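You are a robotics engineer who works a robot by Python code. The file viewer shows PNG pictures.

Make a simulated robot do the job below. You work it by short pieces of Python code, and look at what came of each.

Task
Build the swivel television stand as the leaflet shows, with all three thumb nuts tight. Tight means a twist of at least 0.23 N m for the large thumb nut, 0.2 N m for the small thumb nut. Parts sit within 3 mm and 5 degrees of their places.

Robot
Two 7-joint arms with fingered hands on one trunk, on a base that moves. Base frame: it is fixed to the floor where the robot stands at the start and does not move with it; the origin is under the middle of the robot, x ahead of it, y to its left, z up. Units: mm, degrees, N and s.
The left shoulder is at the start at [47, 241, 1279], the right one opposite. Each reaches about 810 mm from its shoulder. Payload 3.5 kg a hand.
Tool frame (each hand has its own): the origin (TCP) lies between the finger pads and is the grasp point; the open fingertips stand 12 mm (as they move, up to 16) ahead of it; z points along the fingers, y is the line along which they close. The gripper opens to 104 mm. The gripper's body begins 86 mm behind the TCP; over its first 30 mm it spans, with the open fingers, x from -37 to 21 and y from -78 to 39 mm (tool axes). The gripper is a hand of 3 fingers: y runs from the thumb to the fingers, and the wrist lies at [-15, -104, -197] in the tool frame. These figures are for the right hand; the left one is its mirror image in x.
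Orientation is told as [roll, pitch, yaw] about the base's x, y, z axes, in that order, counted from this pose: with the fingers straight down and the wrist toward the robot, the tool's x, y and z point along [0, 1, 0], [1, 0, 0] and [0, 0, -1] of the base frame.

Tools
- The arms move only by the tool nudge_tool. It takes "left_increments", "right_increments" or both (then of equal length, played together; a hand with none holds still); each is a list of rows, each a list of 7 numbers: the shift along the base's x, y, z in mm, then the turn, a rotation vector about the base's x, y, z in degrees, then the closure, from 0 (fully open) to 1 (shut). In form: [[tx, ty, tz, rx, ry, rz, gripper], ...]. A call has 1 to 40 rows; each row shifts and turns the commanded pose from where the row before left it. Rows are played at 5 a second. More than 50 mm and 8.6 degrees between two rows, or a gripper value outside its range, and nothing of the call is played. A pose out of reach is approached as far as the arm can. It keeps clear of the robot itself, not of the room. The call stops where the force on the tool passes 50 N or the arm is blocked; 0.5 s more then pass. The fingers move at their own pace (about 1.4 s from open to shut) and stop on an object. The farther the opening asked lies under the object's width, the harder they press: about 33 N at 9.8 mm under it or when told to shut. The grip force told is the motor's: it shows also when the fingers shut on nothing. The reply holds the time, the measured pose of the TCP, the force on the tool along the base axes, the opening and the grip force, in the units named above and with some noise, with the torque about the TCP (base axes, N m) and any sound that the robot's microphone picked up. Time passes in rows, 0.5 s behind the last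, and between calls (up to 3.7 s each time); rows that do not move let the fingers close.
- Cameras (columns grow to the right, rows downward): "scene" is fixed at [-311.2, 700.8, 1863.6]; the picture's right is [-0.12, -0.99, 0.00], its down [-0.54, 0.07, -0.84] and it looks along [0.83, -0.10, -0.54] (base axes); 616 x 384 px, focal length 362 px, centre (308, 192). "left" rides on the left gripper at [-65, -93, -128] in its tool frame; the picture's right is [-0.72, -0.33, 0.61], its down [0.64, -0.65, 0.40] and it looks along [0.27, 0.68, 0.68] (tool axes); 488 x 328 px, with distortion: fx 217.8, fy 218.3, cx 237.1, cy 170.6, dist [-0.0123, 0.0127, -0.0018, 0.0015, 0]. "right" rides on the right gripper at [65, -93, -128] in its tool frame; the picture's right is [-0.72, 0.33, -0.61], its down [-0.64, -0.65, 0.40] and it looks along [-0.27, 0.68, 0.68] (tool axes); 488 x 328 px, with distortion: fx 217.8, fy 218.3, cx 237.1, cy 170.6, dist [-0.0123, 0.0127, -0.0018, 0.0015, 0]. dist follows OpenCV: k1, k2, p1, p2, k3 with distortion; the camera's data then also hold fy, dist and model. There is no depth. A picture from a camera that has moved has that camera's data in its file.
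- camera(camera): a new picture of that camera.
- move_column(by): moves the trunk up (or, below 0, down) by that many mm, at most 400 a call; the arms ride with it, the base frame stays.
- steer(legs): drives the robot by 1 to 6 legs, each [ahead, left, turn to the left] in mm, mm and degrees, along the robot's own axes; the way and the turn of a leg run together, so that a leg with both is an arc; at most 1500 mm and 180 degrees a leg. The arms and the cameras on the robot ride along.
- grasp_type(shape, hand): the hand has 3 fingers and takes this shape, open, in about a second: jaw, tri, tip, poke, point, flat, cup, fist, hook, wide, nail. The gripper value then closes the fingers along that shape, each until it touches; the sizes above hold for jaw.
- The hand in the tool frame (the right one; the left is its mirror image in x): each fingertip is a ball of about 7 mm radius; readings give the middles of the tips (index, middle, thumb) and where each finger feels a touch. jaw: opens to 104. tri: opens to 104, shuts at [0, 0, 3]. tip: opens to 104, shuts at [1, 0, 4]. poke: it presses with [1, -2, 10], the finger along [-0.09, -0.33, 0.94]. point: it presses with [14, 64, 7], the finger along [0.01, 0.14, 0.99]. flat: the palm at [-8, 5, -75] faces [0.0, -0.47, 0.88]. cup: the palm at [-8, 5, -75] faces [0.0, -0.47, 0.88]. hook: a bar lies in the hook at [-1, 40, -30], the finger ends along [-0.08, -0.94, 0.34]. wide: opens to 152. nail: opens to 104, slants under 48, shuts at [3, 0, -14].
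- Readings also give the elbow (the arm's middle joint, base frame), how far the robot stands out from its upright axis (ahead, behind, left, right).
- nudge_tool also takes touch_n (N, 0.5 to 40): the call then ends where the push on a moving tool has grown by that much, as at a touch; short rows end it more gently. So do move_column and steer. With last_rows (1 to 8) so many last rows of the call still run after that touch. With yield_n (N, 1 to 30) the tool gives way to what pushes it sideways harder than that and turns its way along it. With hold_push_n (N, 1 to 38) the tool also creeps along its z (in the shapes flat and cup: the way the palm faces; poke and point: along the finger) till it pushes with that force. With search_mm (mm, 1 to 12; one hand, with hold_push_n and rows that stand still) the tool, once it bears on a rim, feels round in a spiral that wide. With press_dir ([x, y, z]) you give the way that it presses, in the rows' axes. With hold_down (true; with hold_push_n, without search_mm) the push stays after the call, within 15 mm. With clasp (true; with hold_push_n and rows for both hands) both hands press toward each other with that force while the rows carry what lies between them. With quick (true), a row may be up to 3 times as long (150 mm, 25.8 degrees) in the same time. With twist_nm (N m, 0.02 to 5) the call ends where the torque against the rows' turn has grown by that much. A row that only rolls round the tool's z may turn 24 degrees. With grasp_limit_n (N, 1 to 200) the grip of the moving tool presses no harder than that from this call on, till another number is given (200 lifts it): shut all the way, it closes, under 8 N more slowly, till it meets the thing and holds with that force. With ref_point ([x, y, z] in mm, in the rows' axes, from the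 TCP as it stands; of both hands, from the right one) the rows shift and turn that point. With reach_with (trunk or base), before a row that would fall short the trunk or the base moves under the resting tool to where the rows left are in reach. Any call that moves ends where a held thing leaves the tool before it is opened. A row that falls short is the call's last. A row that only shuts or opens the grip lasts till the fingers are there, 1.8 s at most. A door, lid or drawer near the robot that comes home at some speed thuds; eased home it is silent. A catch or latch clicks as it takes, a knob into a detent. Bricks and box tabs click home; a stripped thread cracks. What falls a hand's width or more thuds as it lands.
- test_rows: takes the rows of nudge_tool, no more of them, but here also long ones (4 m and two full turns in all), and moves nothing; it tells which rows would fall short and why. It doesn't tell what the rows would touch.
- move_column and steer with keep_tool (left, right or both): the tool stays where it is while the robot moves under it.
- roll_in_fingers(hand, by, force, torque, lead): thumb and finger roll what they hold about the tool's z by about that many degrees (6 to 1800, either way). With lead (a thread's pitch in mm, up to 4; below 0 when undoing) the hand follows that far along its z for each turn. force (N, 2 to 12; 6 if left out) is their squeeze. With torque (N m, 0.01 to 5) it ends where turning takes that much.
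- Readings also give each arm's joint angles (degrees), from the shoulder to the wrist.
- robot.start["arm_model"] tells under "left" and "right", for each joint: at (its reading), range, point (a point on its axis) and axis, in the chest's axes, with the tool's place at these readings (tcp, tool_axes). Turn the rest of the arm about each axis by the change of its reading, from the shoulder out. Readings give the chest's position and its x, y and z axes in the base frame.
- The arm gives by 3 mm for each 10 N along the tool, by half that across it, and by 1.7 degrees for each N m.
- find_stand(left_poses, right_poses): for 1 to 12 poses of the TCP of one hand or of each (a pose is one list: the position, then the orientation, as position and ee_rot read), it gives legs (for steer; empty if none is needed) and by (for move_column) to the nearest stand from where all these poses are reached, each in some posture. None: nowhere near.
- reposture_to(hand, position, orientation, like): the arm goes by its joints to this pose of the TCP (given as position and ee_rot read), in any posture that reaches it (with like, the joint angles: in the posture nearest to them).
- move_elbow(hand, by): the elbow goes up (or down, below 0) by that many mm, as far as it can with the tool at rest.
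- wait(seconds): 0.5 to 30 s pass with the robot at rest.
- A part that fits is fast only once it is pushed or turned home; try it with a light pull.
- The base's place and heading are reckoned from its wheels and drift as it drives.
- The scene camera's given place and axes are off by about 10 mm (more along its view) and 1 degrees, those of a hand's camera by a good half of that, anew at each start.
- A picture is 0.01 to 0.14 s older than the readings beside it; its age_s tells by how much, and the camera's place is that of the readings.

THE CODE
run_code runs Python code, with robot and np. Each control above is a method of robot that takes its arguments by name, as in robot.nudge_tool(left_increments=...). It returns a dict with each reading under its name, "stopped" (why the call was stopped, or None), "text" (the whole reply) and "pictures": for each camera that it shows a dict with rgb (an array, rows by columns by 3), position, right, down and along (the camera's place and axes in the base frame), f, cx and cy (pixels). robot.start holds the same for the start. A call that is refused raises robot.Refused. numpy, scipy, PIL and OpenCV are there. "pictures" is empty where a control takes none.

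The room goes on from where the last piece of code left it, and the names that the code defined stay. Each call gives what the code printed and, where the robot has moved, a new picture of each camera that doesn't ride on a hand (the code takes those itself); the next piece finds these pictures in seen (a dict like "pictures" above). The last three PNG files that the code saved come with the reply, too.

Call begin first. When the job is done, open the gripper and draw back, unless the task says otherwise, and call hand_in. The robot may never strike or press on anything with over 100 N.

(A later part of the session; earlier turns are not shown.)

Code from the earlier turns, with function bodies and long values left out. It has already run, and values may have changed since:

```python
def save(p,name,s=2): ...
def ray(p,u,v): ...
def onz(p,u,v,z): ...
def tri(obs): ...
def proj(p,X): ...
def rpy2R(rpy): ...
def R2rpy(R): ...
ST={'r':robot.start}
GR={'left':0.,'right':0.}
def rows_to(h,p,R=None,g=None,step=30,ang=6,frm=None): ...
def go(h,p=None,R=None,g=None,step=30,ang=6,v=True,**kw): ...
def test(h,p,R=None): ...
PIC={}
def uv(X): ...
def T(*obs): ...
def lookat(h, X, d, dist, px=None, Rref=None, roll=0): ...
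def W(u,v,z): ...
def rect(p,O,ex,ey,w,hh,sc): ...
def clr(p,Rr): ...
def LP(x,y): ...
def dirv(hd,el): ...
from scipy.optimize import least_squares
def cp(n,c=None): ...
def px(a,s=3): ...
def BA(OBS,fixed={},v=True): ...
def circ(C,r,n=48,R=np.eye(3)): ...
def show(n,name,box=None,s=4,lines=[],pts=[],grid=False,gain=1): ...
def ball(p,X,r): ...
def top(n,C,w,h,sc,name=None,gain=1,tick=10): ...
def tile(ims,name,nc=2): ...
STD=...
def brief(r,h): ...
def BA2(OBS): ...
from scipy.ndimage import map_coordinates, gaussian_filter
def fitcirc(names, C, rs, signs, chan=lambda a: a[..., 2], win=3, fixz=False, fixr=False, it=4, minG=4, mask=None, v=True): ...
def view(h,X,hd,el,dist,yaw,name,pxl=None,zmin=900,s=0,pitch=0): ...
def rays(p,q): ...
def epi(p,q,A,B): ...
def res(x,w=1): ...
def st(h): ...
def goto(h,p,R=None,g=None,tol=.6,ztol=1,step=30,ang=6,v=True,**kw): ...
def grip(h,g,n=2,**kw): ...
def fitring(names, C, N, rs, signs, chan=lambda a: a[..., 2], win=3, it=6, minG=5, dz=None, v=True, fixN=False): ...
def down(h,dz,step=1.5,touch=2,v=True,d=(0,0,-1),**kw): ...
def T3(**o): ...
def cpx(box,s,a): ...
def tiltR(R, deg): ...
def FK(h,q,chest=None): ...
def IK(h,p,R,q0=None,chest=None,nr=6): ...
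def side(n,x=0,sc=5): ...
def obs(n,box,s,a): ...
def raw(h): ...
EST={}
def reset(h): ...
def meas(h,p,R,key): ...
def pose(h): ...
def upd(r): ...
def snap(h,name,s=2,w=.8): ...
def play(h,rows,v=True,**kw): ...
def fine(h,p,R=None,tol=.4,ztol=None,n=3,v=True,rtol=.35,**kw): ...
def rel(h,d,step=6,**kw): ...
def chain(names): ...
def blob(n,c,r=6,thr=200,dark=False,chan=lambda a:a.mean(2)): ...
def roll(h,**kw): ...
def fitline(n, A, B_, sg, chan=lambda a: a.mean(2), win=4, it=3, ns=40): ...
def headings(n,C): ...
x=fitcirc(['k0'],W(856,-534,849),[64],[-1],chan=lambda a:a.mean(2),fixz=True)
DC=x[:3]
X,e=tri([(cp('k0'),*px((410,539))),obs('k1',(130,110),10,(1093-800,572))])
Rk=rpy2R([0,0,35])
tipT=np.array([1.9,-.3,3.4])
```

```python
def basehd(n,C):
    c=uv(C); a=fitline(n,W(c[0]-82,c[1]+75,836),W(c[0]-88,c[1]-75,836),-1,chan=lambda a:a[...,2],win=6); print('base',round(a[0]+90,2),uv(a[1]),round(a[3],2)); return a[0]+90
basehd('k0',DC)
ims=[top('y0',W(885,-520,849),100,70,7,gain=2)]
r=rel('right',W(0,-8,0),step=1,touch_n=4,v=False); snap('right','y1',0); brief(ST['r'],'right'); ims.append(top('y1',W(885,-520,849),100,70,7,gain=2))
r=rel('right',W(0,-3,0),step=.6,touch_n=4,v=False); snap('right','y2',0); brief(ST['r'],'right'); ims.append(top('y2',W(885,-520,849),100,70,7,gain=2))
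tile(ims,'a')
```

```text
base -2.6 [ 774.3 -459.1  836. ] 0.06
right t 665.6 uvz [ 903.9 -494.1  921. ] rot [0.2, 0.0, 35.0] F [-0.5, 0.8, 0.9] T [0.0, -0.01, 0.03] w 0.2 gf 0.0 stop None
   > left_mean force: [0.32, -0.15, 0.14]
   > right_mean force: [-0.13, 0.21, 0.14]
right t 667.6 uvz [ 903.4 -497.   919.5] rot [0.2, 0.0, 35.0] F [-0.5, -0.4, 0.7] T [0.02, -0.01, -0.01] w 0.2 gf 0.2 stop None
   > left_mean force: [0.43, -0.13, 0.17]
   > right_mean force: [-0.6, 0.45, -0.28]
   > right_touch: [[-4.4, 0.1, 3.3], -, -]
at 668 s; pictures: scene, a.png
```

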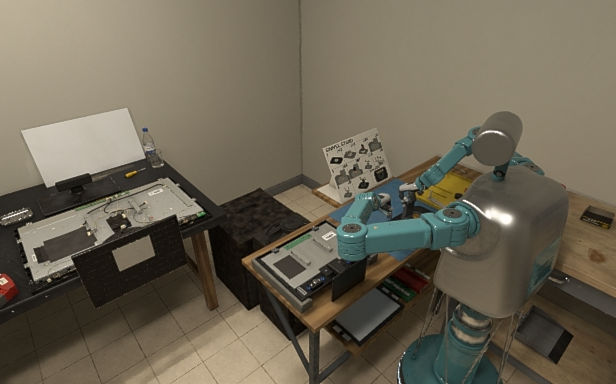

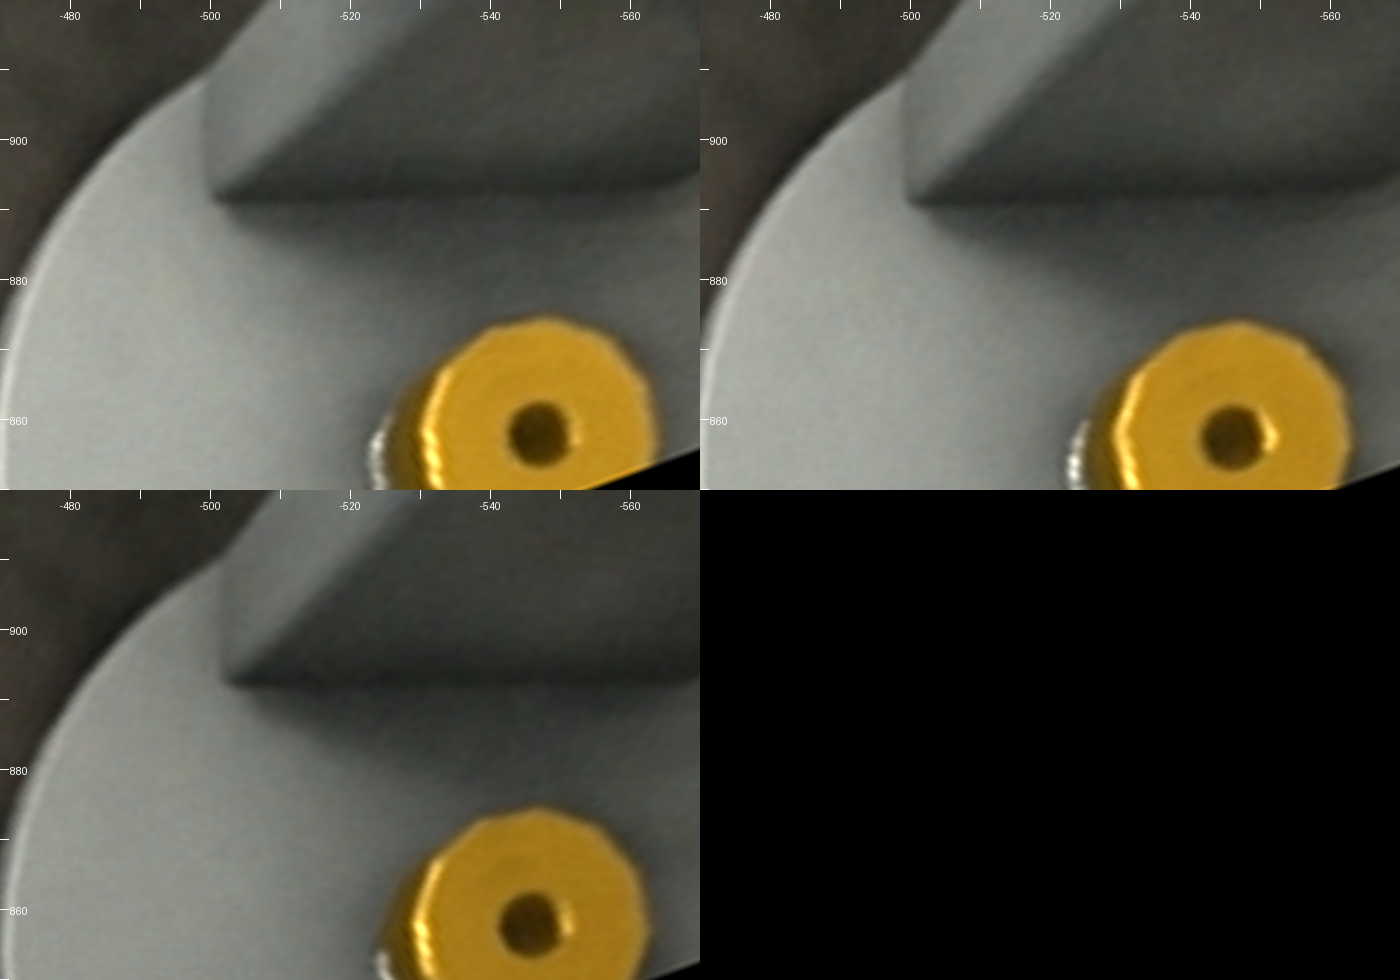

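```python
r=rel('right',W(0,-2,0),step=.5,touch_n=4,v=False); upd(robot.wait(seconds=.5))
rel('right',W(0,8,0),step=3,v=False); rel('right',[0,0,55],step=12,v=False)
def headings(n,C):
    c=uv(C); a=basehd(n,C)
    b=fitline(n,W(c[0]+36.5,c[1]+26,925),W(c[0]+36.5,c[1]-26,925),1,win=5)
    print('neck',round(b[0]+90,2),uv(b[1]),round(b[3],2),'diff',round(b[0]+90-a,2)); return a,b[0]+90
view('right',DC,30,85,230,35,'k0',zmin=955)
x=fitcirc(['k0'],DC,[64],[-1],chan=lambda a:a.mean(2),fixz=True); DC=x[:3]
headings('k0',DC); top('k0',DC,200,200,4,'a',gain=1.5);
```

```text
circle [ 857.1 -535.1  849. ] r [64.5] n 59 med 0.11
base -2.6 [ 774.9 -460.1  836. ] 0.06
neck -0.85 [ 894.2 -509.1  925. ] 0.1 diff 1.75
at 674 s; pictures: scene, a.png
```

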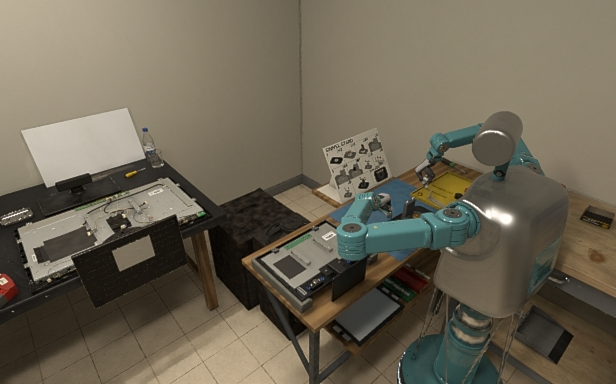

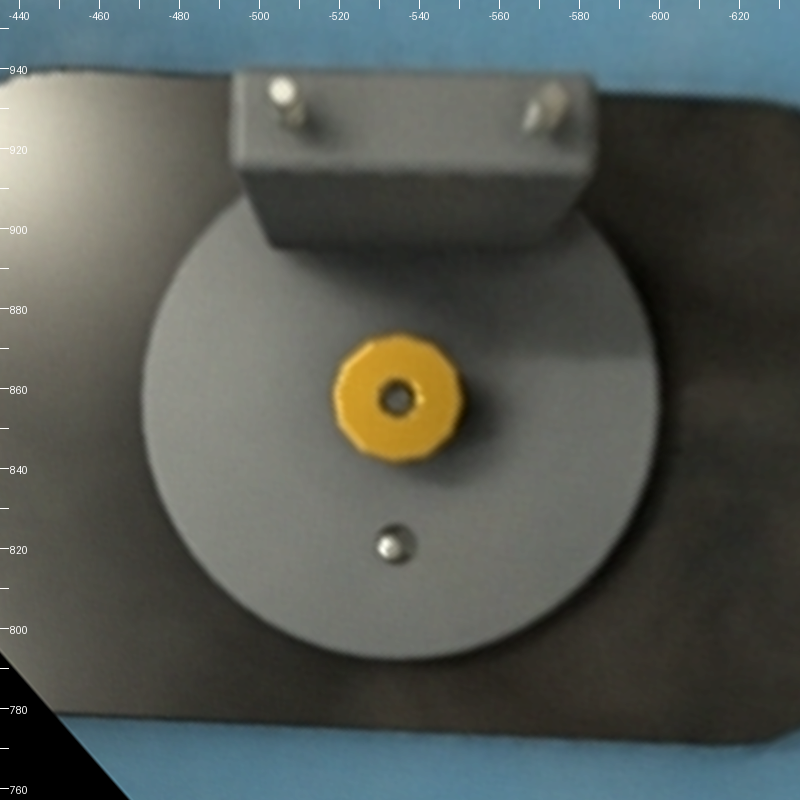

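```python
def pushblock(mm,side=1):
    c=uv(DC)
    goto('right',W(c[0]+46,c[1]+side*47,975)-Rk@tipT,Rk,tol=2,ztol=2,v=False)
    goto('right',W(c[0]+46,c[1]+side*47,917)-Rk@tipT,Rk,tol=.5,ztol=1,step=6,touch_n=3,v=False)
    rel('right',W(0,-side*5,0),step=1,v=False)
    for i in range(20):
        r=play('right',[[*map(float,W(0,-side*.35,0)),0,0,0,0]],v=False)
        if r.get('right_touch') is not None: break
    print(i,r.get('right_touch'),uv(pose('right')[0]+Rk@tipT))
    rel('right',W(0,-side*mm,0),step=.4,touch_n=4,v=False); upd(robot.wait(seconds=.5))
    rel('right',W(0,side*8,0),step=3,v=False); rel('right',[0,0,55],step=12,v=False)
print([k for k in ST['r']])
pushblock(1.1)
view('right',DC,30,85,230,35,'k0',zmin=955)
x=fitcirc(['k0'],DC,[64],[-1],chan=lambda a:a.mean(2),fixz=True); DC=x[:3]
headings('k0',DC); top('k0',DC,200,200,4,'a',gain=1.5);
```

```text
['stopped', 'text', 'time_s', 'left_position', 'left_ee_rot', 'left_force', 'left_mean force', 'left_wrist_torque', 'left_grip_width', 'left_grip_force', 'left_shape', 'left_fingertips', 'left_joint angles', 'left_elbow', 'right_position', 'right_ee_rot', 'right_force', 'right_mean force', 'right_wrist_torque', 'right_grip_width', 'right_grip_force', 'right_shape', 'right_fingertips', 'right_joint angles', 'right_elbow', 'trunk travel left (down, up)', 'robot x, y, heading', 'stands out', 'chest position', 'chest axes', 'pictures']
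10 [[-4.2, -0.2, 2.6], None, None] [ 904.7 -497.   916.7]
circle [ 856.3 -535.9  849. ] r [64.3] n 59 med 0.1
base -2.62 [ 774.4 -460.9  836. ] 0.06
neck -3.19 [ 894.4 -509.9  925. ] 0.1 diff -0.58
at 690 s; pictures: scene, a.png
```

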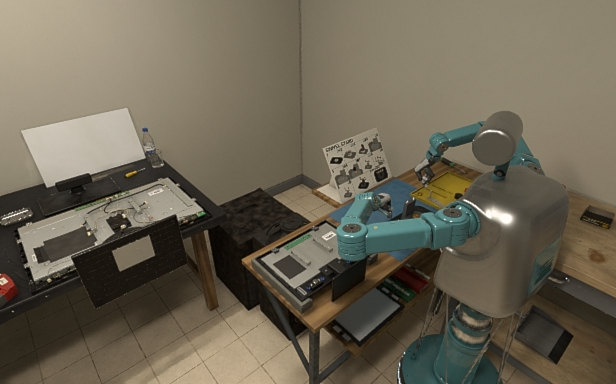

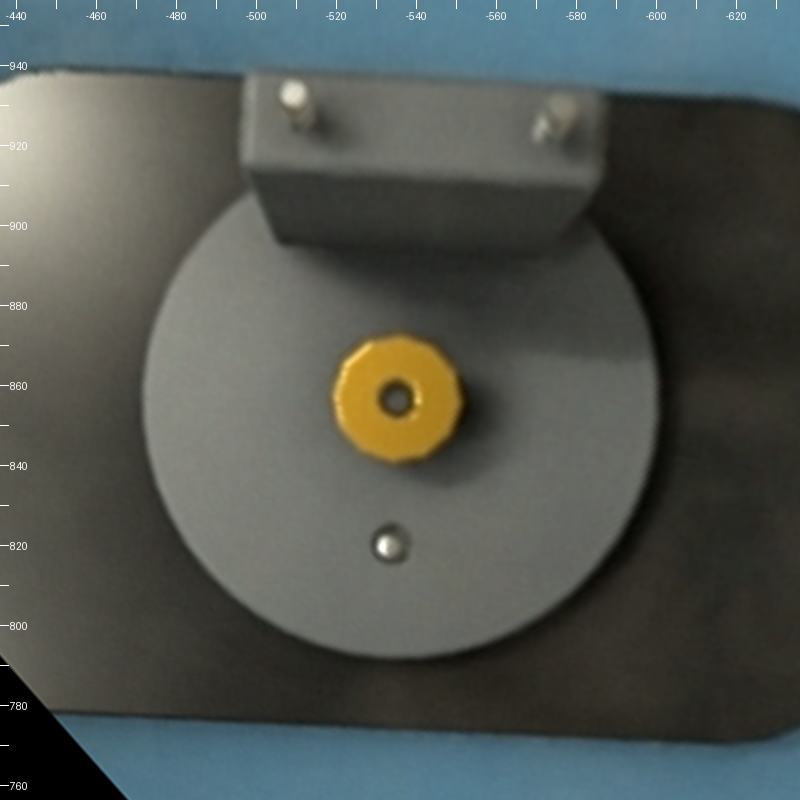

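```python
upd(robot.grasp_type(shape='tip',hand='right')); GR['right']=0
Rs=rpy2R([0,0,122])
goto('right',W(825,-600,975),rpy2R([0,0,80]),g=.6,tol=4,ztol=4,v=False)
goto('right',W(845,-540,955),Rs,tol=2,ztol=2,v=False)
NT=W(856,-535.3,866.6)
goto('right',NT+[0,0,25],Rs,step=8,tol=.6,ztol=1,touch_n=4,v=False); snap('right','x0',0)
rel('right',[0,0,-25],step=4,touch_n=3); snap('right','x1',0); chain(['x0','x1'])
B=(190,175,280,265)
tile([show(n,None,B,8,gain=1.3,lines=[circ(NT,15),circ(NT,4)]) for n in('x0','x1')],'a')
```

```text
right t 702.7 uvz [ 855.1 -533.   867. ] rot [-0.2, 0.1, 122.0] F [0.0, -0.1, -0.1] T [-0.03, 0.02, -0.01] w 42.4 gf 0.1 stop None
   > right joints allow a turn about the tool's z of: [10.0, -160.0]
at 704 s; pictures: scene, a.png
```

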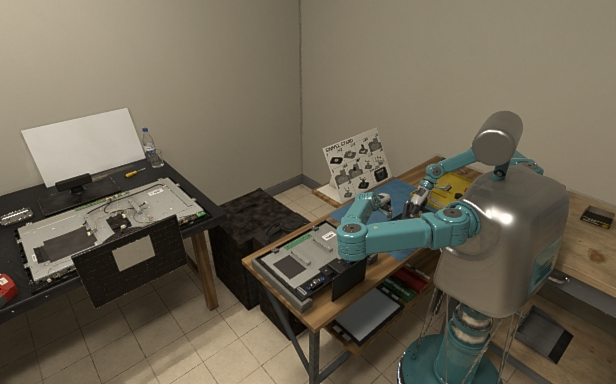

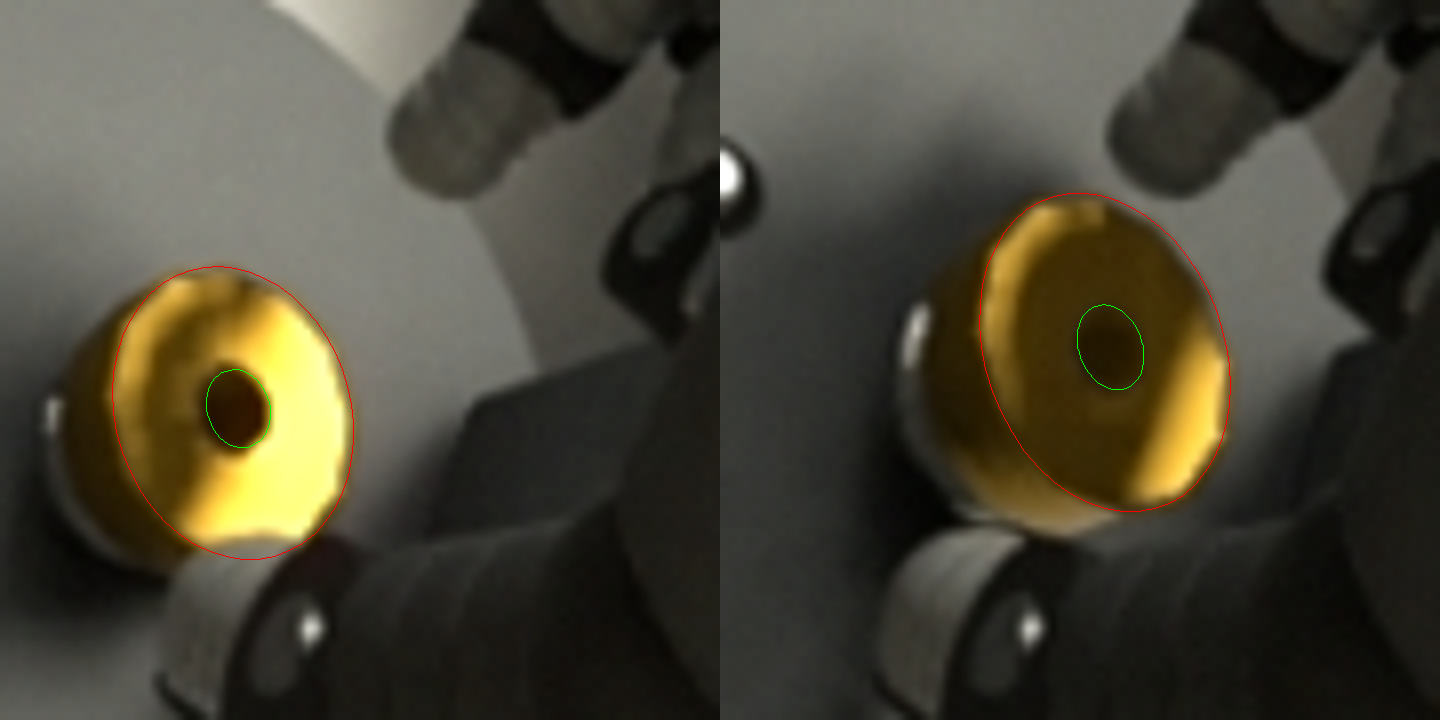

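```python
print(ST['r']['right_joint angles'],uv(np.array(ST['r']['right_elbow'])))
print(robot.test_rows(right_increments=[[0,0,0,0,0,5,.6]]*5+[[0,0,0,0,0,-5,.6]]*10)['text'])
```

```text
[93.7, 48.4, -110.6, 106.3, 108.9, -38.8, -47.9] [ 700.6 -839.5 1172.1]
every row is in reach
right fingertips at the last pose, as now bent (base frame): [[1003.0, 80.0, 862.0], [1016.0, 50.0, 913.0], [1011.0, 24.0, 863.0]]
at 704 s; pictures: scene
```

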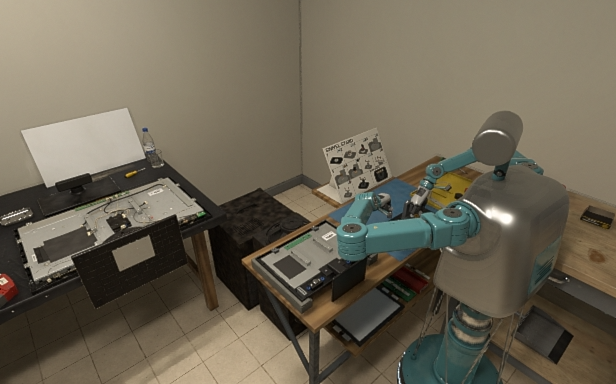

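```python
rel('right',[0,0,25],step=6,v=False)
r=robot.move_elbow(hand='right',by=-80); EST['right']['P']+=np.eye(3); upd(r); brief(r,'right'); print(r['right_joint angles'],uv(np.array(r['right_elbow'])))
goto('right',NT,Rs,step=5,tol=.4,ztol=.6,touch_n=3,v=False)
def rotz(h,deg,g,dz=0,st=5.5,**kw):
    n=int(np.ceil(abs(deg)/st)); return play(h,[[0,0,dz/n,0,0,deg/n,g]]*n,**kw)
def FT_(r,h='right'): return 'F %s T %s w %s gf %s'%(r.get(h+'_mean force',r[h+'_force']),r[h+'_wrist_torque'],r[h+'_grip_width'],r[h+'_grip_force'])
r=rotz('right',22,.6,touch_n=4)
r=play('right',[[0,0,0,0,0,0,.82]]*4,grasp_limit_n=8,v=False); print(FT_(r),r.get('right_touch'))
for i in range(4):
    r=rotz('right',-11,.82,dz=-.04,twist_nm=.15,v=False); print(r['right_ee_rot'],FT_(r),r.get('right_touch'),r['stopped'])
    if r['stopped']: break
r=play('right',[[0,0,0,0,0,0,.6]]*2,v=False)
snap('right','x2',0); show('x2','a',B,8,gain=1.3,lines=[circ(NT,15),circ(NT,4)]);
```

```text
right t 706.2 uvz [ 854.4 -535.6  893.3] rot [-0.1, 0.1, 122.0] F [1.0, -0.2, -0.9] T [0.0, 0.0, -0.01] w 42.4 gf 0.1 stop None
[70.2, 50.4, -75.6, 108.4, 94.7, -59.0, -41.1] [ 676.  -842.6 1105.3]
right t 709.6 uvz [ 856.7 -536.   866.1] rot [-0.3, -0.1, 144.2] F [0.9, -0.4, 0.3] T [0.0, 0.01, -0.03] w 42.4 gf 0.1 stop None
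   > right joints allow a turn about the tool's z of: [140.0, -130.0]
F [0.18, 0.01, 0.25] T [0.02, 0.01, 0.0] w 24.3 gf 8.0 [[1.0, 15.3, 4.3], None, [-1.2, -13.9, 3.1]]
[0.1, -0.2, 133.1] F [-0.1, -1.1, 0.4] T [-0.02, -0.01, 0.08] w 24.6 gf 8.2 [[0.8, 13.5, 4.2], None, [-1.7, -14.3, 2.6]] None
[0.1, 0.2, 122.1] F [1.1, -0.6, 1.2] T [0.0, 0.04, 0.06] w 25.4 gf 8.2 [[0.9, 14.0, 4.6], None, [-0.5, -14.5, 3.4]] None
[-0.2, -0.3, 111.1] F [1.1, -1.3, -0.4] T [0.01, -0.01, 0.0] w 25.5 gf 7.9 [[0.8, 13.6, 3.9], None, [-1.2, -14.2, 3.1]] None
[0.0, -0.2, 100.0] F [0.7, -0.9, -0.1] T [-0.02, 0.01, 0.02] w 25.4 gf 8.4 [[1.5, 12.1, 3.9], None, [-0.4, -14.6, 3.5]] None
at 717 s; pictures: scene, a.png
```

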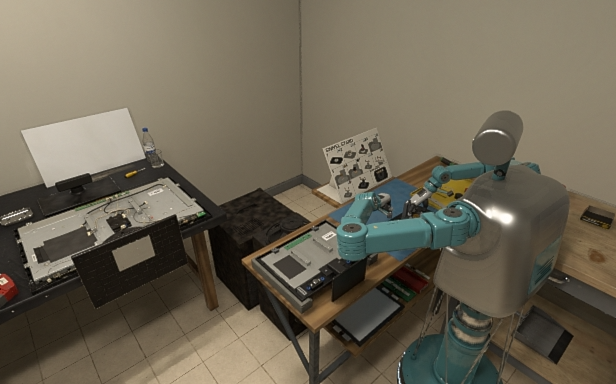

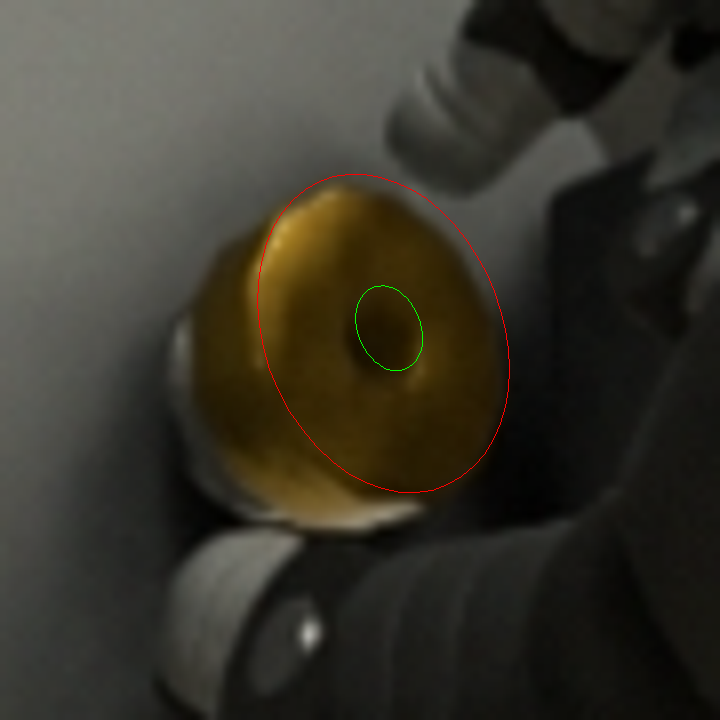

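```python
def yawof(h='right'): return R2rpy(pose(h)[1])[2]
def stroke(y0,y1,gopen,gshut,pitch,force=8,tw=.12,h='right',v=True):
    r=rotz(h,y0-yawof(h),gopen,touch_n=4,v=False)
    if r['stopped']: print('STOP back',r['stopped']); return r,'hit'
    r=play(h,[[0,0,0,0,0,0,gshut]]*4,grasp_limit_n=force,v=False); f0=r[h+'_mean force']; w0=r[h+'_grip_width']
    r=rotz(h,y1-y0,gshut,dz=-pitch*abs(y1-y0)/360,twist_nm=tw,v=False); st_=r['stopped']
    r2=play(h,[[0,0,0,0,0,0,gshut]]*3,v=False)
    if v: print('yaw',r2[h+'_ee_rot'][2],'z %.1f'%pose(h)[0][2],'F0',f0,'w0',w0,FT_(r2),'tz',r[h+'_wrist_torque'][2],[t and t[2] for t in (r2.get(h+'_touch') or [])],st_ or '', [l for x in (r,r2) for l in x['text'].split('\n') if 'sound' in l or 'hear' in l])
    if st_: return r2,'twist'
    play(h,[[0,0,0,0,0,0,gopen]]*2,v=False); return r2,None
def nutpic(name):
    rotz('right',122-yawof(),GR['right'],v=False,touch_n=4); snap('right',name,0)
    return show(name,None,B,8,gain=1.3,lines=[circ(NT,15),circ(NT,4)])
ims=[nutpic('x2')]
for i in range(8):
    r,s_=stroke(144.5,99.5,.6,.82,1.25)
    if s_: break
if not s_: ims.append(nutpic('x3'))
tile(ims,'a')
```

```text
yaw 99.4 z 866.1 F0 [-0.24, -0.01, 0.18] w0 24.6 F [0.92, -0.11, 0.18] T [-0.03, 0.01, 0.02] w 23.8 gf 8.4 tz 0.05 [3.7, None, 3.5]  []
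yaw 99.6 z 864.7 F0 [-0.58, 0.59, 0.01] w0 25.1 F [0.46, -0.9, 0.57] T [-0.03, -0.02, 0.02] w 24.5 gf 8.4 tz 0.02 [4.1, None, 3.3]  []
yaw 99.4 z 865.4 F0 [-0.12, 0.08, -0.03] w0 25.3 F [-0.34, 0.04, 0.11] T [0.02, -0.01, 0.02] w 24.8 gf 8.2 tz 0.02 [3.8, None, 1.9]  []
yaw 99.7 z 865.2 F0 [-0.42, 0.22, 0.04] w0 25.9 F [-0.26, -0.02, 0.07] T [0.04, 0.0, 0.02] w 26.0 gf 8.3 tz 0.03 [4.3, None, 2.8]  []
yaw 99.5 z 864.9 F0 [-0.37, 0.23, -0.05] w0 26.8 F [-0.59, -0.06, 0.34] T [0.04, -0.03, 0.0] w 26.6 gf 7.7 tz 0.03 [4.0, None, 1.9]  []
yaw 99.6 z 865.4 F0 [-0.81, 0.08, 0.12] w0 23.4 F [-0.2, 0.58, 0.17] T [0.01, 0.0, 0.03] w 24.7 gf 8.0 tz 0.07 [4.7, None, 2.9]  []
yaw 99.7 z 866.1 F0 [-0.47, 0.22, 0.02] w0 23.8 F [-0.03, -0.22, 0.38] T [-0.01, 0.04, 0.02] w 23.2 gf 7.9 tz 0.01 [3.8, None, 3.0]  []
yaw 99.4 z 865.4 F0 [-0.89, 0.6, -0.13] w0 24.4 F [-0.1, -0.2, -0.17] T [-0.02, 0.0, 0.03] w 25.0 gf 4.2 tz 0.03 [4.2, None, 2.8]  []
at 791 s; pictures: scene, a.png
```

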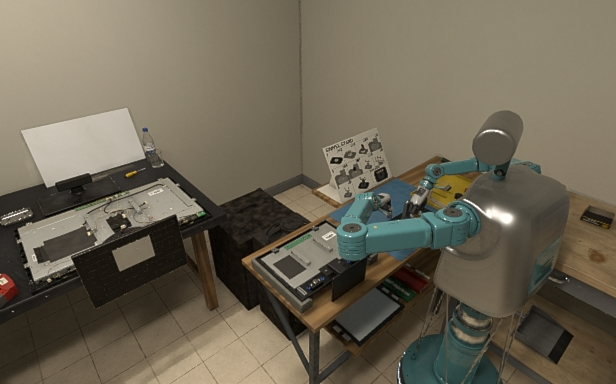

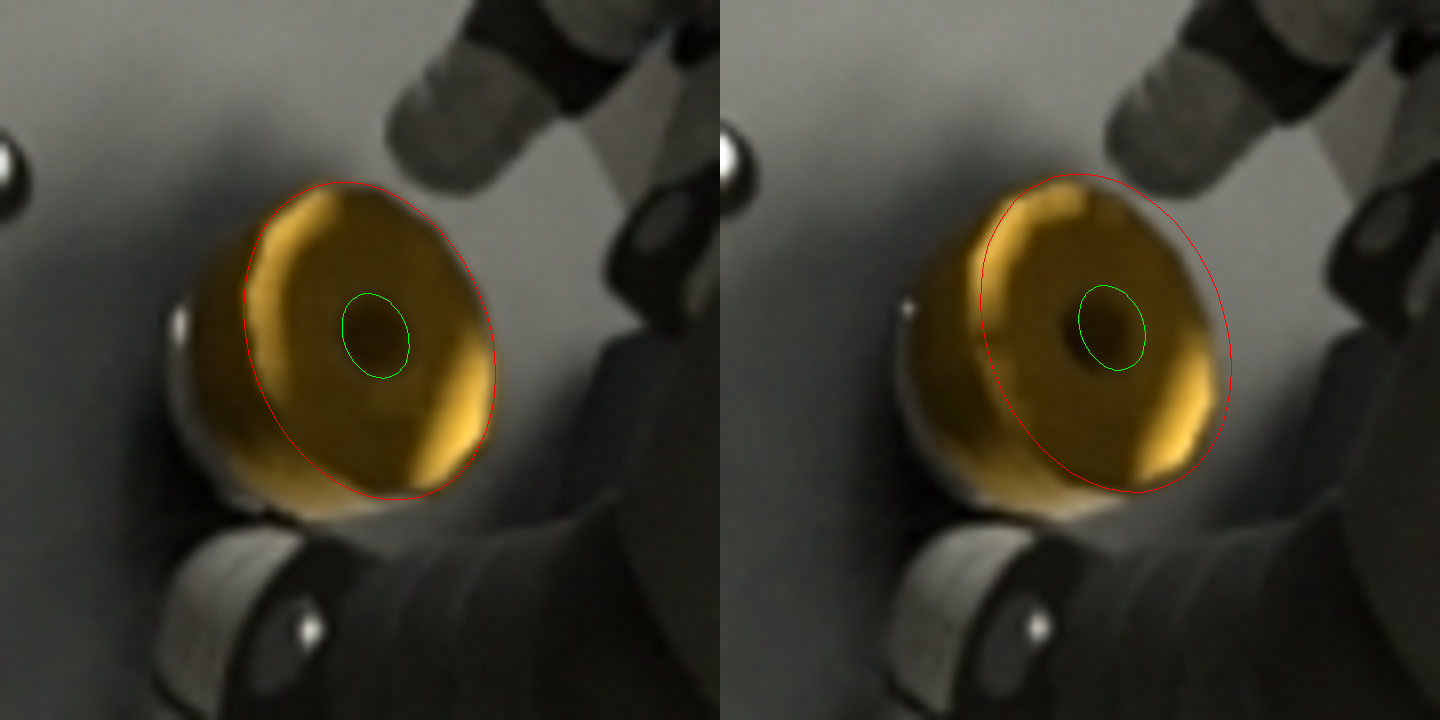

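```python
for i in range(24):
    r,s_=stroke(144.5,99.5,.6,.82,1.25)
    if s_: break
print(i,s_); snap('right','x4',0); show('x4','a',B,8,gain=1.3,lines=[circ(NT,15),circ(NT,4)]);
```

```text
yaw 99.5 z 866.3 F0 [0.51, 0.09, 0.18] w0 26.2 F [0.66, -0.03, 0.35] T [0.01, 0.03, 0.04] w 24.0 gf 8.4 tz 0.02 [3.5, None, 3.0]  []
yaw 99.5 z 865.4 F0 [-0.46, 0.42, -0.02] w0 23.8 F [-0.46, 0.18, 0.05] T [0.01, -0.01, 0.05] w 23.6 gf 8.0 tz 0.05 [4.3, None, 2.7]  []
yaw 99.6 z 865.3 F0 [-0.86, 0.24, 0.11] w0 24.7 F [-1.12, -0.35, 0.4] T [0.02, 0.03, -0.02] w 22.2 gf 8.4 tz 0.02 [3.5, None, 3.3]  []
yaw 99.6 z 865.6 F0 [-1.11, 0.75, -0.12] w0 23.8 F [0.26, 0.11, 0.24] T [-0.01, -0.02, 0.06] w 25.5 gf 3.4 tz 0.07 [4.3, None, 2.8]  []
yaw 99.4 z 865.4 F0 [-0.53, 0.39, 0.0] w0 24.4 F [-1.02, -0.19, 0.0] T [-0.02, 0.01, 0.01] w 23.9 gf 7.7 tz 0.04 [3.9, None, 3.1]  []
yaw 99.7 z 865.2 F0 [-0.24, -0.03, 0.09] w0 26.3 F [-0.18, -0.43, -0.15] T [-0.01, 0.01, 0.02] w 26.7 gf 7.6 tz 0.01 [2.8, None, 2.2]  []
yaw 99.6 z 865.3 F0 [-0.3, 0.13, 0.07] w0 28.2 F [-0.35, -2.07, -0.15] T [-0.06, 0.0, 0.02] w 27.7 gf 8.2 tz 0.02 [3.2, None, 2.4]  []
yaw 99.7 z 866.2 F0 [-0.3, 0.1, -0.04] w0 26.3 F [0.96, -1.34, -0.32] T [0.01, -0.01, 0.03] w 26.0 gf 8.2 tz 0.0 [3.2, None, 2.4]  []
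yaw 99.8 z 864.2 F0 [-0.14, 0.05, 0.25] w0 24.7 F [-0.68, -2.12, 0.08] T [-0.01, -0.02, 0.01] w 24.5 gf 8.3 tz 0.04 [5.1, None, 2.4]  []
yaw 99.4 z 865.0 F0 [-0.45, 0.2, 0.03] w0 25.9 F [-0.25, -0.07, -0.04] T [-0.07, 0.04, 0.03] w 25.8 gf 7.8 tz 0.02 [3.4, None, 3.1]  []
yaw 99.6 z 864.8 F0 [0.09, 0.29, 0.21] w0 26.2 F [1.95, -0.83, 0.2] T [-0.02, 0.01, -0.03] w 24.2 gf 8.0 tz 0.02 [3.4, None, 3.6]  []
yaw 99.2 z 864.5 F0 [-0.49, 0.19, 0.16] w0 23.6 F [0.09, -0.64, -0.02] T [0.01, -0.01, 0.04] w 23.2 gf 8.0 tz 0.06 [4.0, None, 3.8]  []
yaw 99.8 z 864.1 F0 [-0.28, -0.1, -0.04] w0 26.4 F [-1.0, -2.09, 0.1] T [-0.01, 0.01, 0.0] w 26.0 gf 7.8 tz 0.07 [4.1, None, 3.5]  []
yaw 99.6 z 864.8 F0 [-0.15, 0.23, 0.13] w0 26.4 F [0.06, -0.72, -0.15] T [0.02, 0.0, 0.05] w 23.8 gf 7.9 tz 0.02 [3.9, None, 3.9]  []
yaw 99.7 z 866.2 F0 [-0.37, 0.33, 0.07] w0 25.7 F [-0.44, 0.08, 0.1] T [0.02, -0.01, 0.08] w 24.7 gf 8.0 tz 0.11 [4.5, None, 3.0]  []
yaw 99.6 z 864.7 F0 [-0.15, -0.02, 0.21] w0 23.7 F [2.91, -0.32, -0.24] T [-0.03, -0.02, 0.01] w 23.7 gf 8.2 tz 0.13 [3.7, None, 3.2]  []
yaw 128.2 z 865.6 F0 [0.02, 0.14, 0.07] w0 23.1 F [-0.26, 0.65, -0.09] T [0.04, 0.04, 0.13] w 23.1 gf 7.3 tz 0.05 [3.5, None, 3.5] stopped in row 4 (right hand): the torque grew by the amount asked; the commanded pose is now the measured one []
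16 twist
at 936 s; pictures: scene, a.png
```

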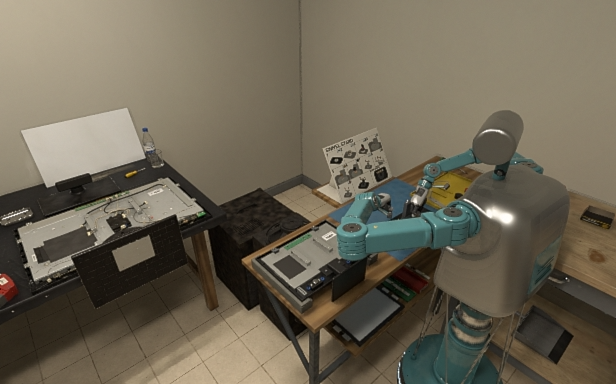

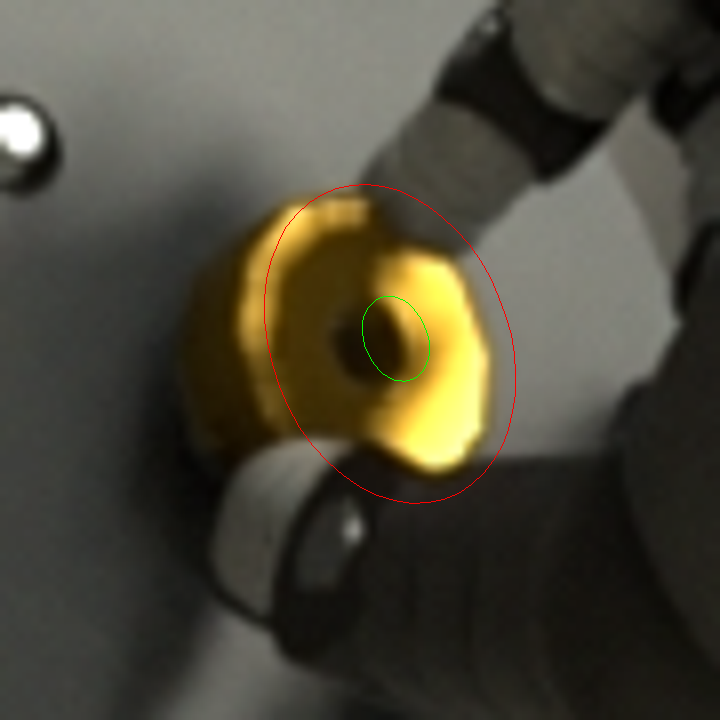

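```python
def tq(h='right',n=8):
    T_=[];F_=[]
    for i in range(n):
        r=upd(robot.wait(seconds=.5)); T_.append(r[h+'_wrist_torque']); F_.append(r[h+'_mean force'])
    return np.mean(T_,0),np.mean(F_,0)
play('right',[[0,0,0,0,0,0,.6]]*2,v=False)
rotz('right',144-yawof(),.6,touch_n=4,v=False)
rel('right',[0,0,-2],step=1,touch_n=2)
T0,F0=tq(); print(np.round(T0,3).tolist(),F0,uv(pose('right')[0]))
snap('left','q1',0,0)
r=play('right',[[0,0,0,0,0,0,.9]]*5,grasp_limit_n=20); print(r['right_fingertips'])
T,F=tq(); print(np.round(T,3).tolist(),F)
for i in range(10):
    r=rotz('right',-3,.9,v=False,st=1.5); T,F=tq(n=6); print(ST['r']['right_ee_rot'],'Tz %.3f'%(T[2]-T0[2]),F,ST['r']['right_grip_force'],ST['r'].get('right_touch'),r['stopped'])
    if T[2]-T0[2]>.29 or r['stopped']: break
snap('right','x4',0); snap('left','q2',0,0)
tile([show('x4',None,B,8,gain=1.3),show('q1',None,(250,100,400,250),5),show('q2',None,(250,100,400,250),5)],'a')
```

```text
right t 938.8 uvz [ 857.  -535.5  862. ] rot [0.1, -0.2, 143.8] F [0.0, -0.3, 0.3] T [-0.02, -0.03, 0.01] w 40.5 gf 0.1 stop None
   > right joints allow a turn about the tool's z of: [40.0, -130.0]
[0.018, 0.009, -0.01] [0.  0.  0.2] [ 856.1 -535.2  863.3]
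right t 944.7 uvz [ 857.2 -535.6  861.7] rot [0.1, -0.2, 143.7] F [-0.4, -0.2, -0.3] T [-0.02, -0.01, -0.01] w 20.8 gf 19.4 stop None
   > left_mean force: [-0.16, -0.02, -0.13]
   > right_mean force: [0.09, -0.09, 0.2]
   > right_touch: [[-0.5, 14.4, 3.6], -, [-0.3, -14.1, 2.9]]
   > right joints allow a turn about the tool's z of: [40.0, -130.0]
[[-0.2, 17.2, 4.4], [-8.8, -2.8, -56.6], [-0.4, -19.2, 3.0]]
[0.014, 0.012, -0.02] [ 0.3  0.3 -0.1]
[0.3, -0.2, 141.0] Tz 0.008 [-0.7 -0.9  0.1] 20.6 [[-0.5, 13.6, 3.8], None, [-1.2, -14.6, 2.2]] None
[0.1, -0.3, 137.9] Tz 0.092 [-0.3 -0.3 -0. ] 20.0 [[-0.2, 13.7, 3.6], None, [-1.4, -14.3, 3.3]] None
[0.3, -0.4, 135.0] Tz 0.138 [ 0.1  0.4 -0.2] 20.0 [[0.3, 13.9, 3.9], None, [0.0, -14.0, 2.6]] None
[0.2, -0.4, 132.2] Tz 0.133 [ 2.1  1.1 -0. ] 19.6 [[0.0, 13.3, 3.3], None, [1.9, -13.4, 3.3]] None
[0.2, -0.4, 128.6] Tz 0.008 [ 1.1  0.8 -0. ] 19.5 [[-0.1, 14.3, 3.9], None, [2.2, -13.6, 3.5]] None
[0.3, -0.2, 126.1] Tz 0.163 [-0.3 -1.4 -0. ] 19.7 [[0.3, 13.9, 4.2], None, [0.9, -14.0, 2.2]] None
[0.2, -0.1, 123.1] Tz 0.145 [-2.5 -2.1 -0.2] 20.1 [[0.2, 14.2, 3.4], None, [0.3, -14.1, 2.9]] None
[0.4, -0.1, 120.3] Tz 0.167 [-0.4 -2.4 -0.1] 20.2 [[0.0, 13.1, 4.1], None, [0.0, -13.8, 3.0]] None
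[0.5, -0.1, 117.2] Tz 0.188 [ 0.5 -3.   0. ] 19.7 [[-0.3, 12.8, 3.5], None, [0.5, -14.5, 2.9]] None
[0.5, -0.1, 114.2] Tz 0.178 [-0.  -0.7 -0.1] 19.4 [[-0.2, 13.4, 3.7], None, [0.0, -15.5, 3.2]] None
at 987 s; pictures: scene, a.png
```

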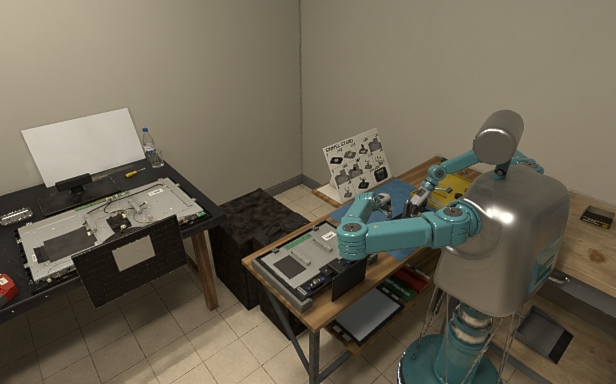

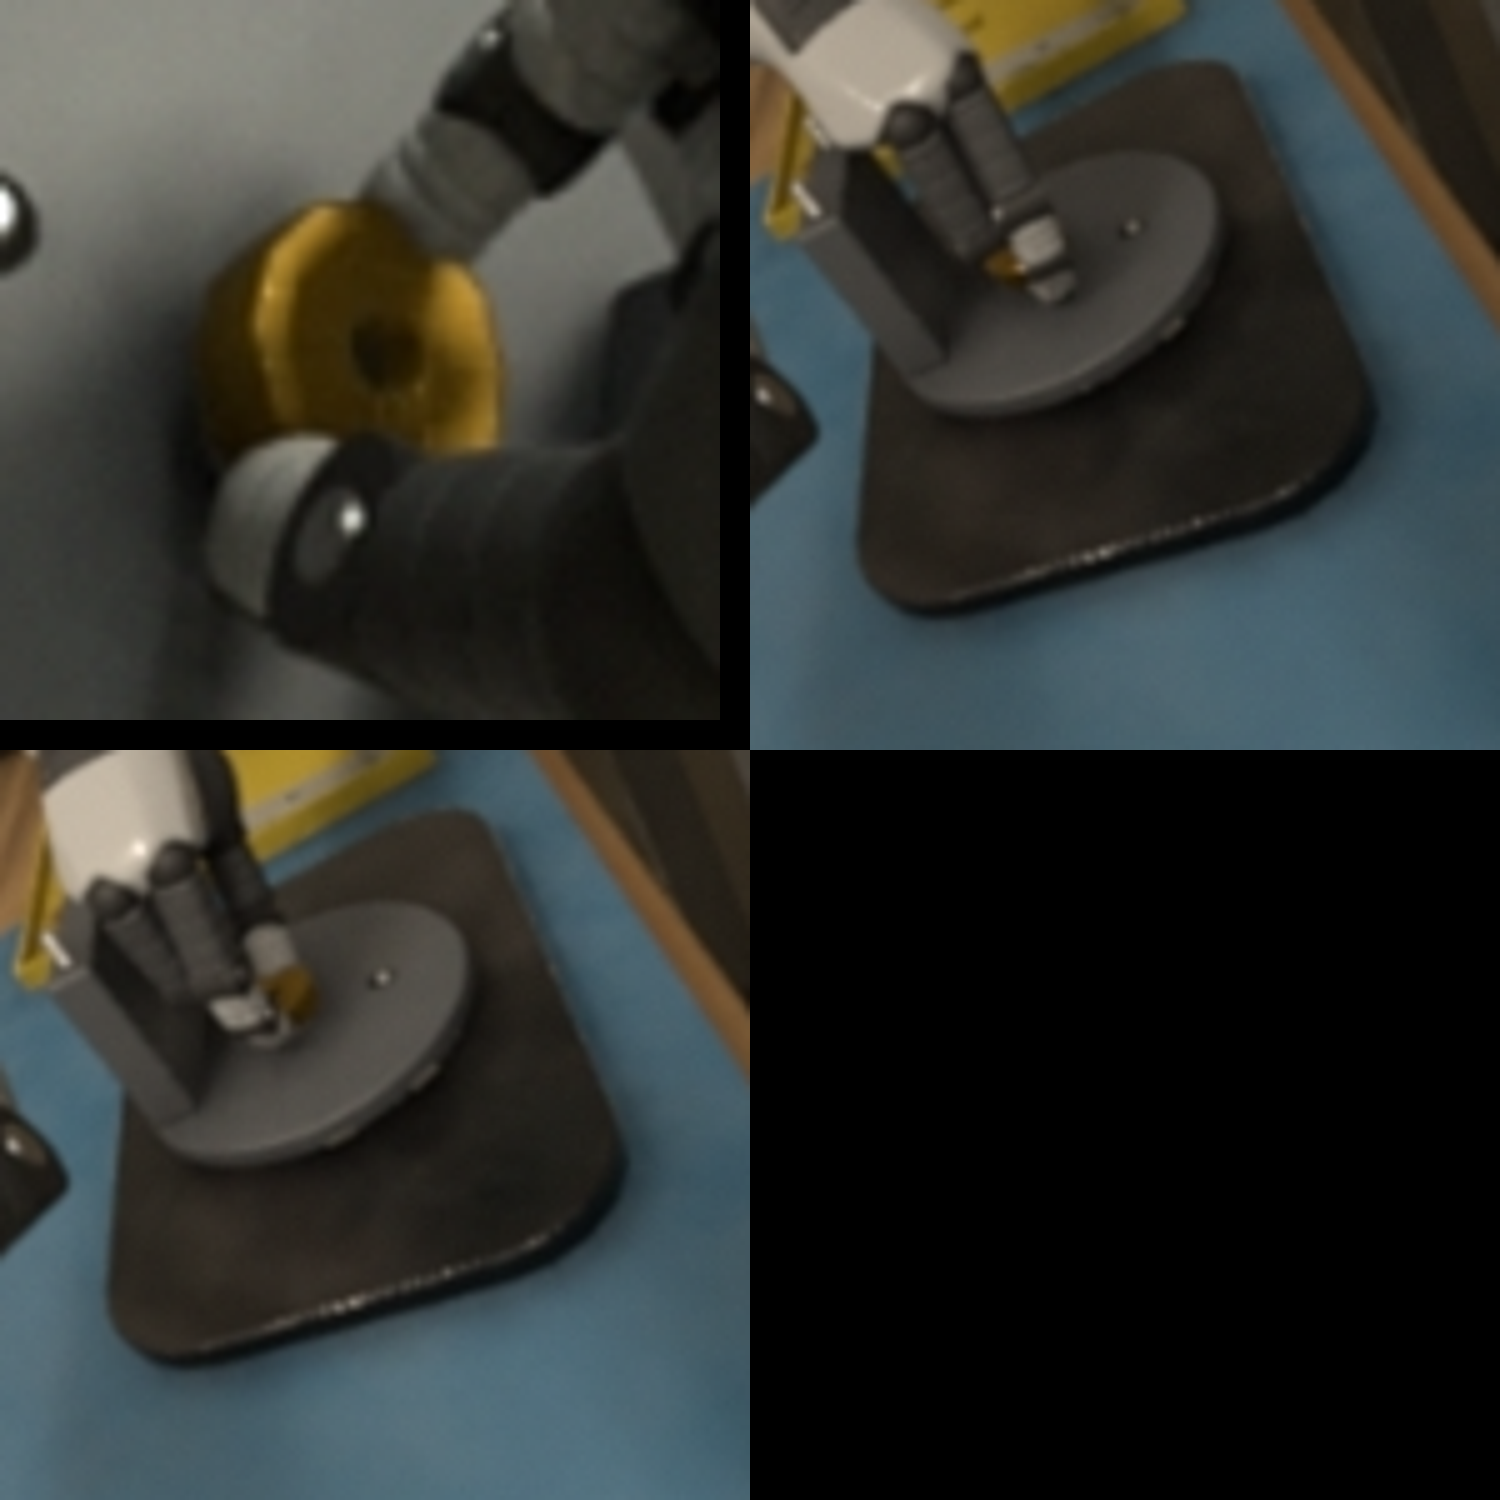

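```python
def tighten(y0,y1,gopen,gshut,target,force=20,h='right',st=3,maxs=4):
    log=[]
    for k in range(maxs):
        play(h,[[0,0,0,0,0,0,gopen]]*2,v=False)
        r=rotz(h,y0-yawof(h),gopen,touch_n=4,v=False)
        if r['stopped']: print('STOP',r['stopped']); return log
        T0,F0=tq(h,10)
        play(h,[[0,0,0,0,0,0,gshut]]*5,grasp_limit_n=force,v=False)
        while yawof(h)>y1:
            r=rotz(h,-st,gshut,v=False,st=1.5); T,F=tq(h,6); t=T[2]-T0[2]; log.append(t)
            snd=[l for l in r['text'].split('\n') if l.split(':')[0].replace('left_','').replace('right_','') not in STD|{'mean force','touch'} and 'joints allow' not in l]
            print(ST['r'][h+'_ee_rot'][2],'Tz %.3f'%t,F,ST['r'][h+'_grip_force'],ST['r'].get(h+'_touch'),snd)
            if t>target or r['stopped']:
                T,F=tq(h,14); print('hold Tz %.3f (zero %.3f)'%(T[2]-T0[2],T0[2])); return log
    return log
log=tighten(144,103,.6,.9,.295,maxs=2)
snap('left','q3',0,0); tile([show('q2',None,(250,100,400,250),5),show('q3',None,(250,100,400,250),5)],'a')
```

```text
140.8 Tz 0.068 [3.6 3.4 0.3] 19.7 [[1.4, 13.9, 4.4], None, [1.5, -13.7, 3.0]] []
138.1 Tz 0.085 [2.6 2.8 0. ] 20.0 [[1.3, 14.5, 3.7], None, [0.7, -15.1, 1.9]] []
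134.8 Tz 0.170 [4.1 4.7 0.2] 19.7 [[1.9, 14.1, 3.8], None, [1.4, -15.3, 1.8]] []
131.9 Tz 0.182 [ 5.   4.2 -0. ] 20.3 [[1.3, 13.8, 3.4], None, [1.9, -14.7, 2.8]] []
128.9 Tz 0.177 [5.4 3.2 0.1] 20.0 [[0.8, 12.8, 3.9], None, [1.3, -14.8, 3.5]] []
125.6 Tz 0.055 [ 3.3  1.4 -0.1] 20.3 [[0.1, 12.6, 3.7], None, [1.1, -14.4, 3.4]] []
122.8 Tz 0.013 [ 1.7 -0.6  0.2] 8.5 [[-0.5, 13.1, 4.1], None, [0.1, -14.1, 3.3]] []
119.7 Tz 0.032 [ 0.4 -0.2  0.1] 9.0 [[1.1, 12.9, 4.5], None, [0.7, -14.7, 3.6]] []
116.9 Tz 0.110 [ 0.7 -0.5 -0. ] 20.1 [[0.5, 12.5, 3.4], None, [0.2, -14.4, 3.5]] []
114.0 Tz 0.188 [ 1.1  0.  -0.1] 20.2 [[0.0, 14.2, 4.3], None, [-0.3, -14.3, 3.1]] []
111.0 Tz 0.193 [2.7 0.2 0.2] 20.0 [[0.8, 13.5, 4.2], None, [2.1, -14.6, 2.8]] []
107.9 Tz 0.230 [ 4.1 -1.   0.5] 19.3 [[0.7, 13.2, 4.1], None, [2.0, -14.9, 4.2]] []
105.0 Tz 0.210 [ 4.  -0.9  0.4] 19.8 [[0.4, 13.3, 2.9], None, [0.7, -15.1, 2.5]] []
102.2 Tz 0.228 [ 2.1 -0.5  0.7] 20.2 [[0.6, 13.1, 3.4], None, [1.1, -14.9, 2.9]] []
141.1 Tz 0.179 [-0.6 -2.5 -0.1] 19.9 [[-1.2, 14.0, 3.7], None, [1.7, -14.7, 3.0]] []
138.2 Tz 0.202 [ 0.7 -0.3  0.1] 20.0 [[-0.3, 14.2, 3.8], None, [1.6, -14.0, 3.0]] []
135.1 Tz 0.241 [ 2.7  0.6 -0.1] 20.2 [[0.3, 14.1, 4.3], None, [2.4, -15.0, 3.9]] []
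132.2 Tz 0.261 [ 3.   0.3 -0. ] 20.0 [[0.6, 13.8, 3.9], None, [2.4, -15.4, 3.1]] []
129.3 Tz 0.259 [0.9 0.3 0.1] 19.3 [[-0.2, 13.8, 3.3], None, [2.3, -15.0, 3.2]] []
125.9 Tz 0.276 [ 2.4 -1.2 -0. ] 19.7 [[0.5, 13.5, 3.5], None, [2.3, -15.3, 3.6]] []
123.0 Tz 0.282 [ 2.7 -0.9  0.1] 19.8 [[-0.4, 13.7, 4.2], None, [2.0, -15.5, 2.9]] []
119.9 Tz 0.217 [ 0.8 -0.5  0. ] 19.4 [[0.5, 14.0, 4.3], None, [2.4, -15.0, 3.6]] []
117.1 Tz 0.224 [ 2.1 -2.  -0.1] 19.7 [[-0.4, 14.1, 4.1], None, [1.0, -14.8, 3.1]] []
114.0 Tz 0.329 [ 2.4 -1.8  0. ] 20.0 [[0.5, 14.4, 3.7], None, [2.2, -15.0, 2.6]] []
hold Tz 0.325 (zero 0.001)
at 1107 s; pictures: scene, a.png
```

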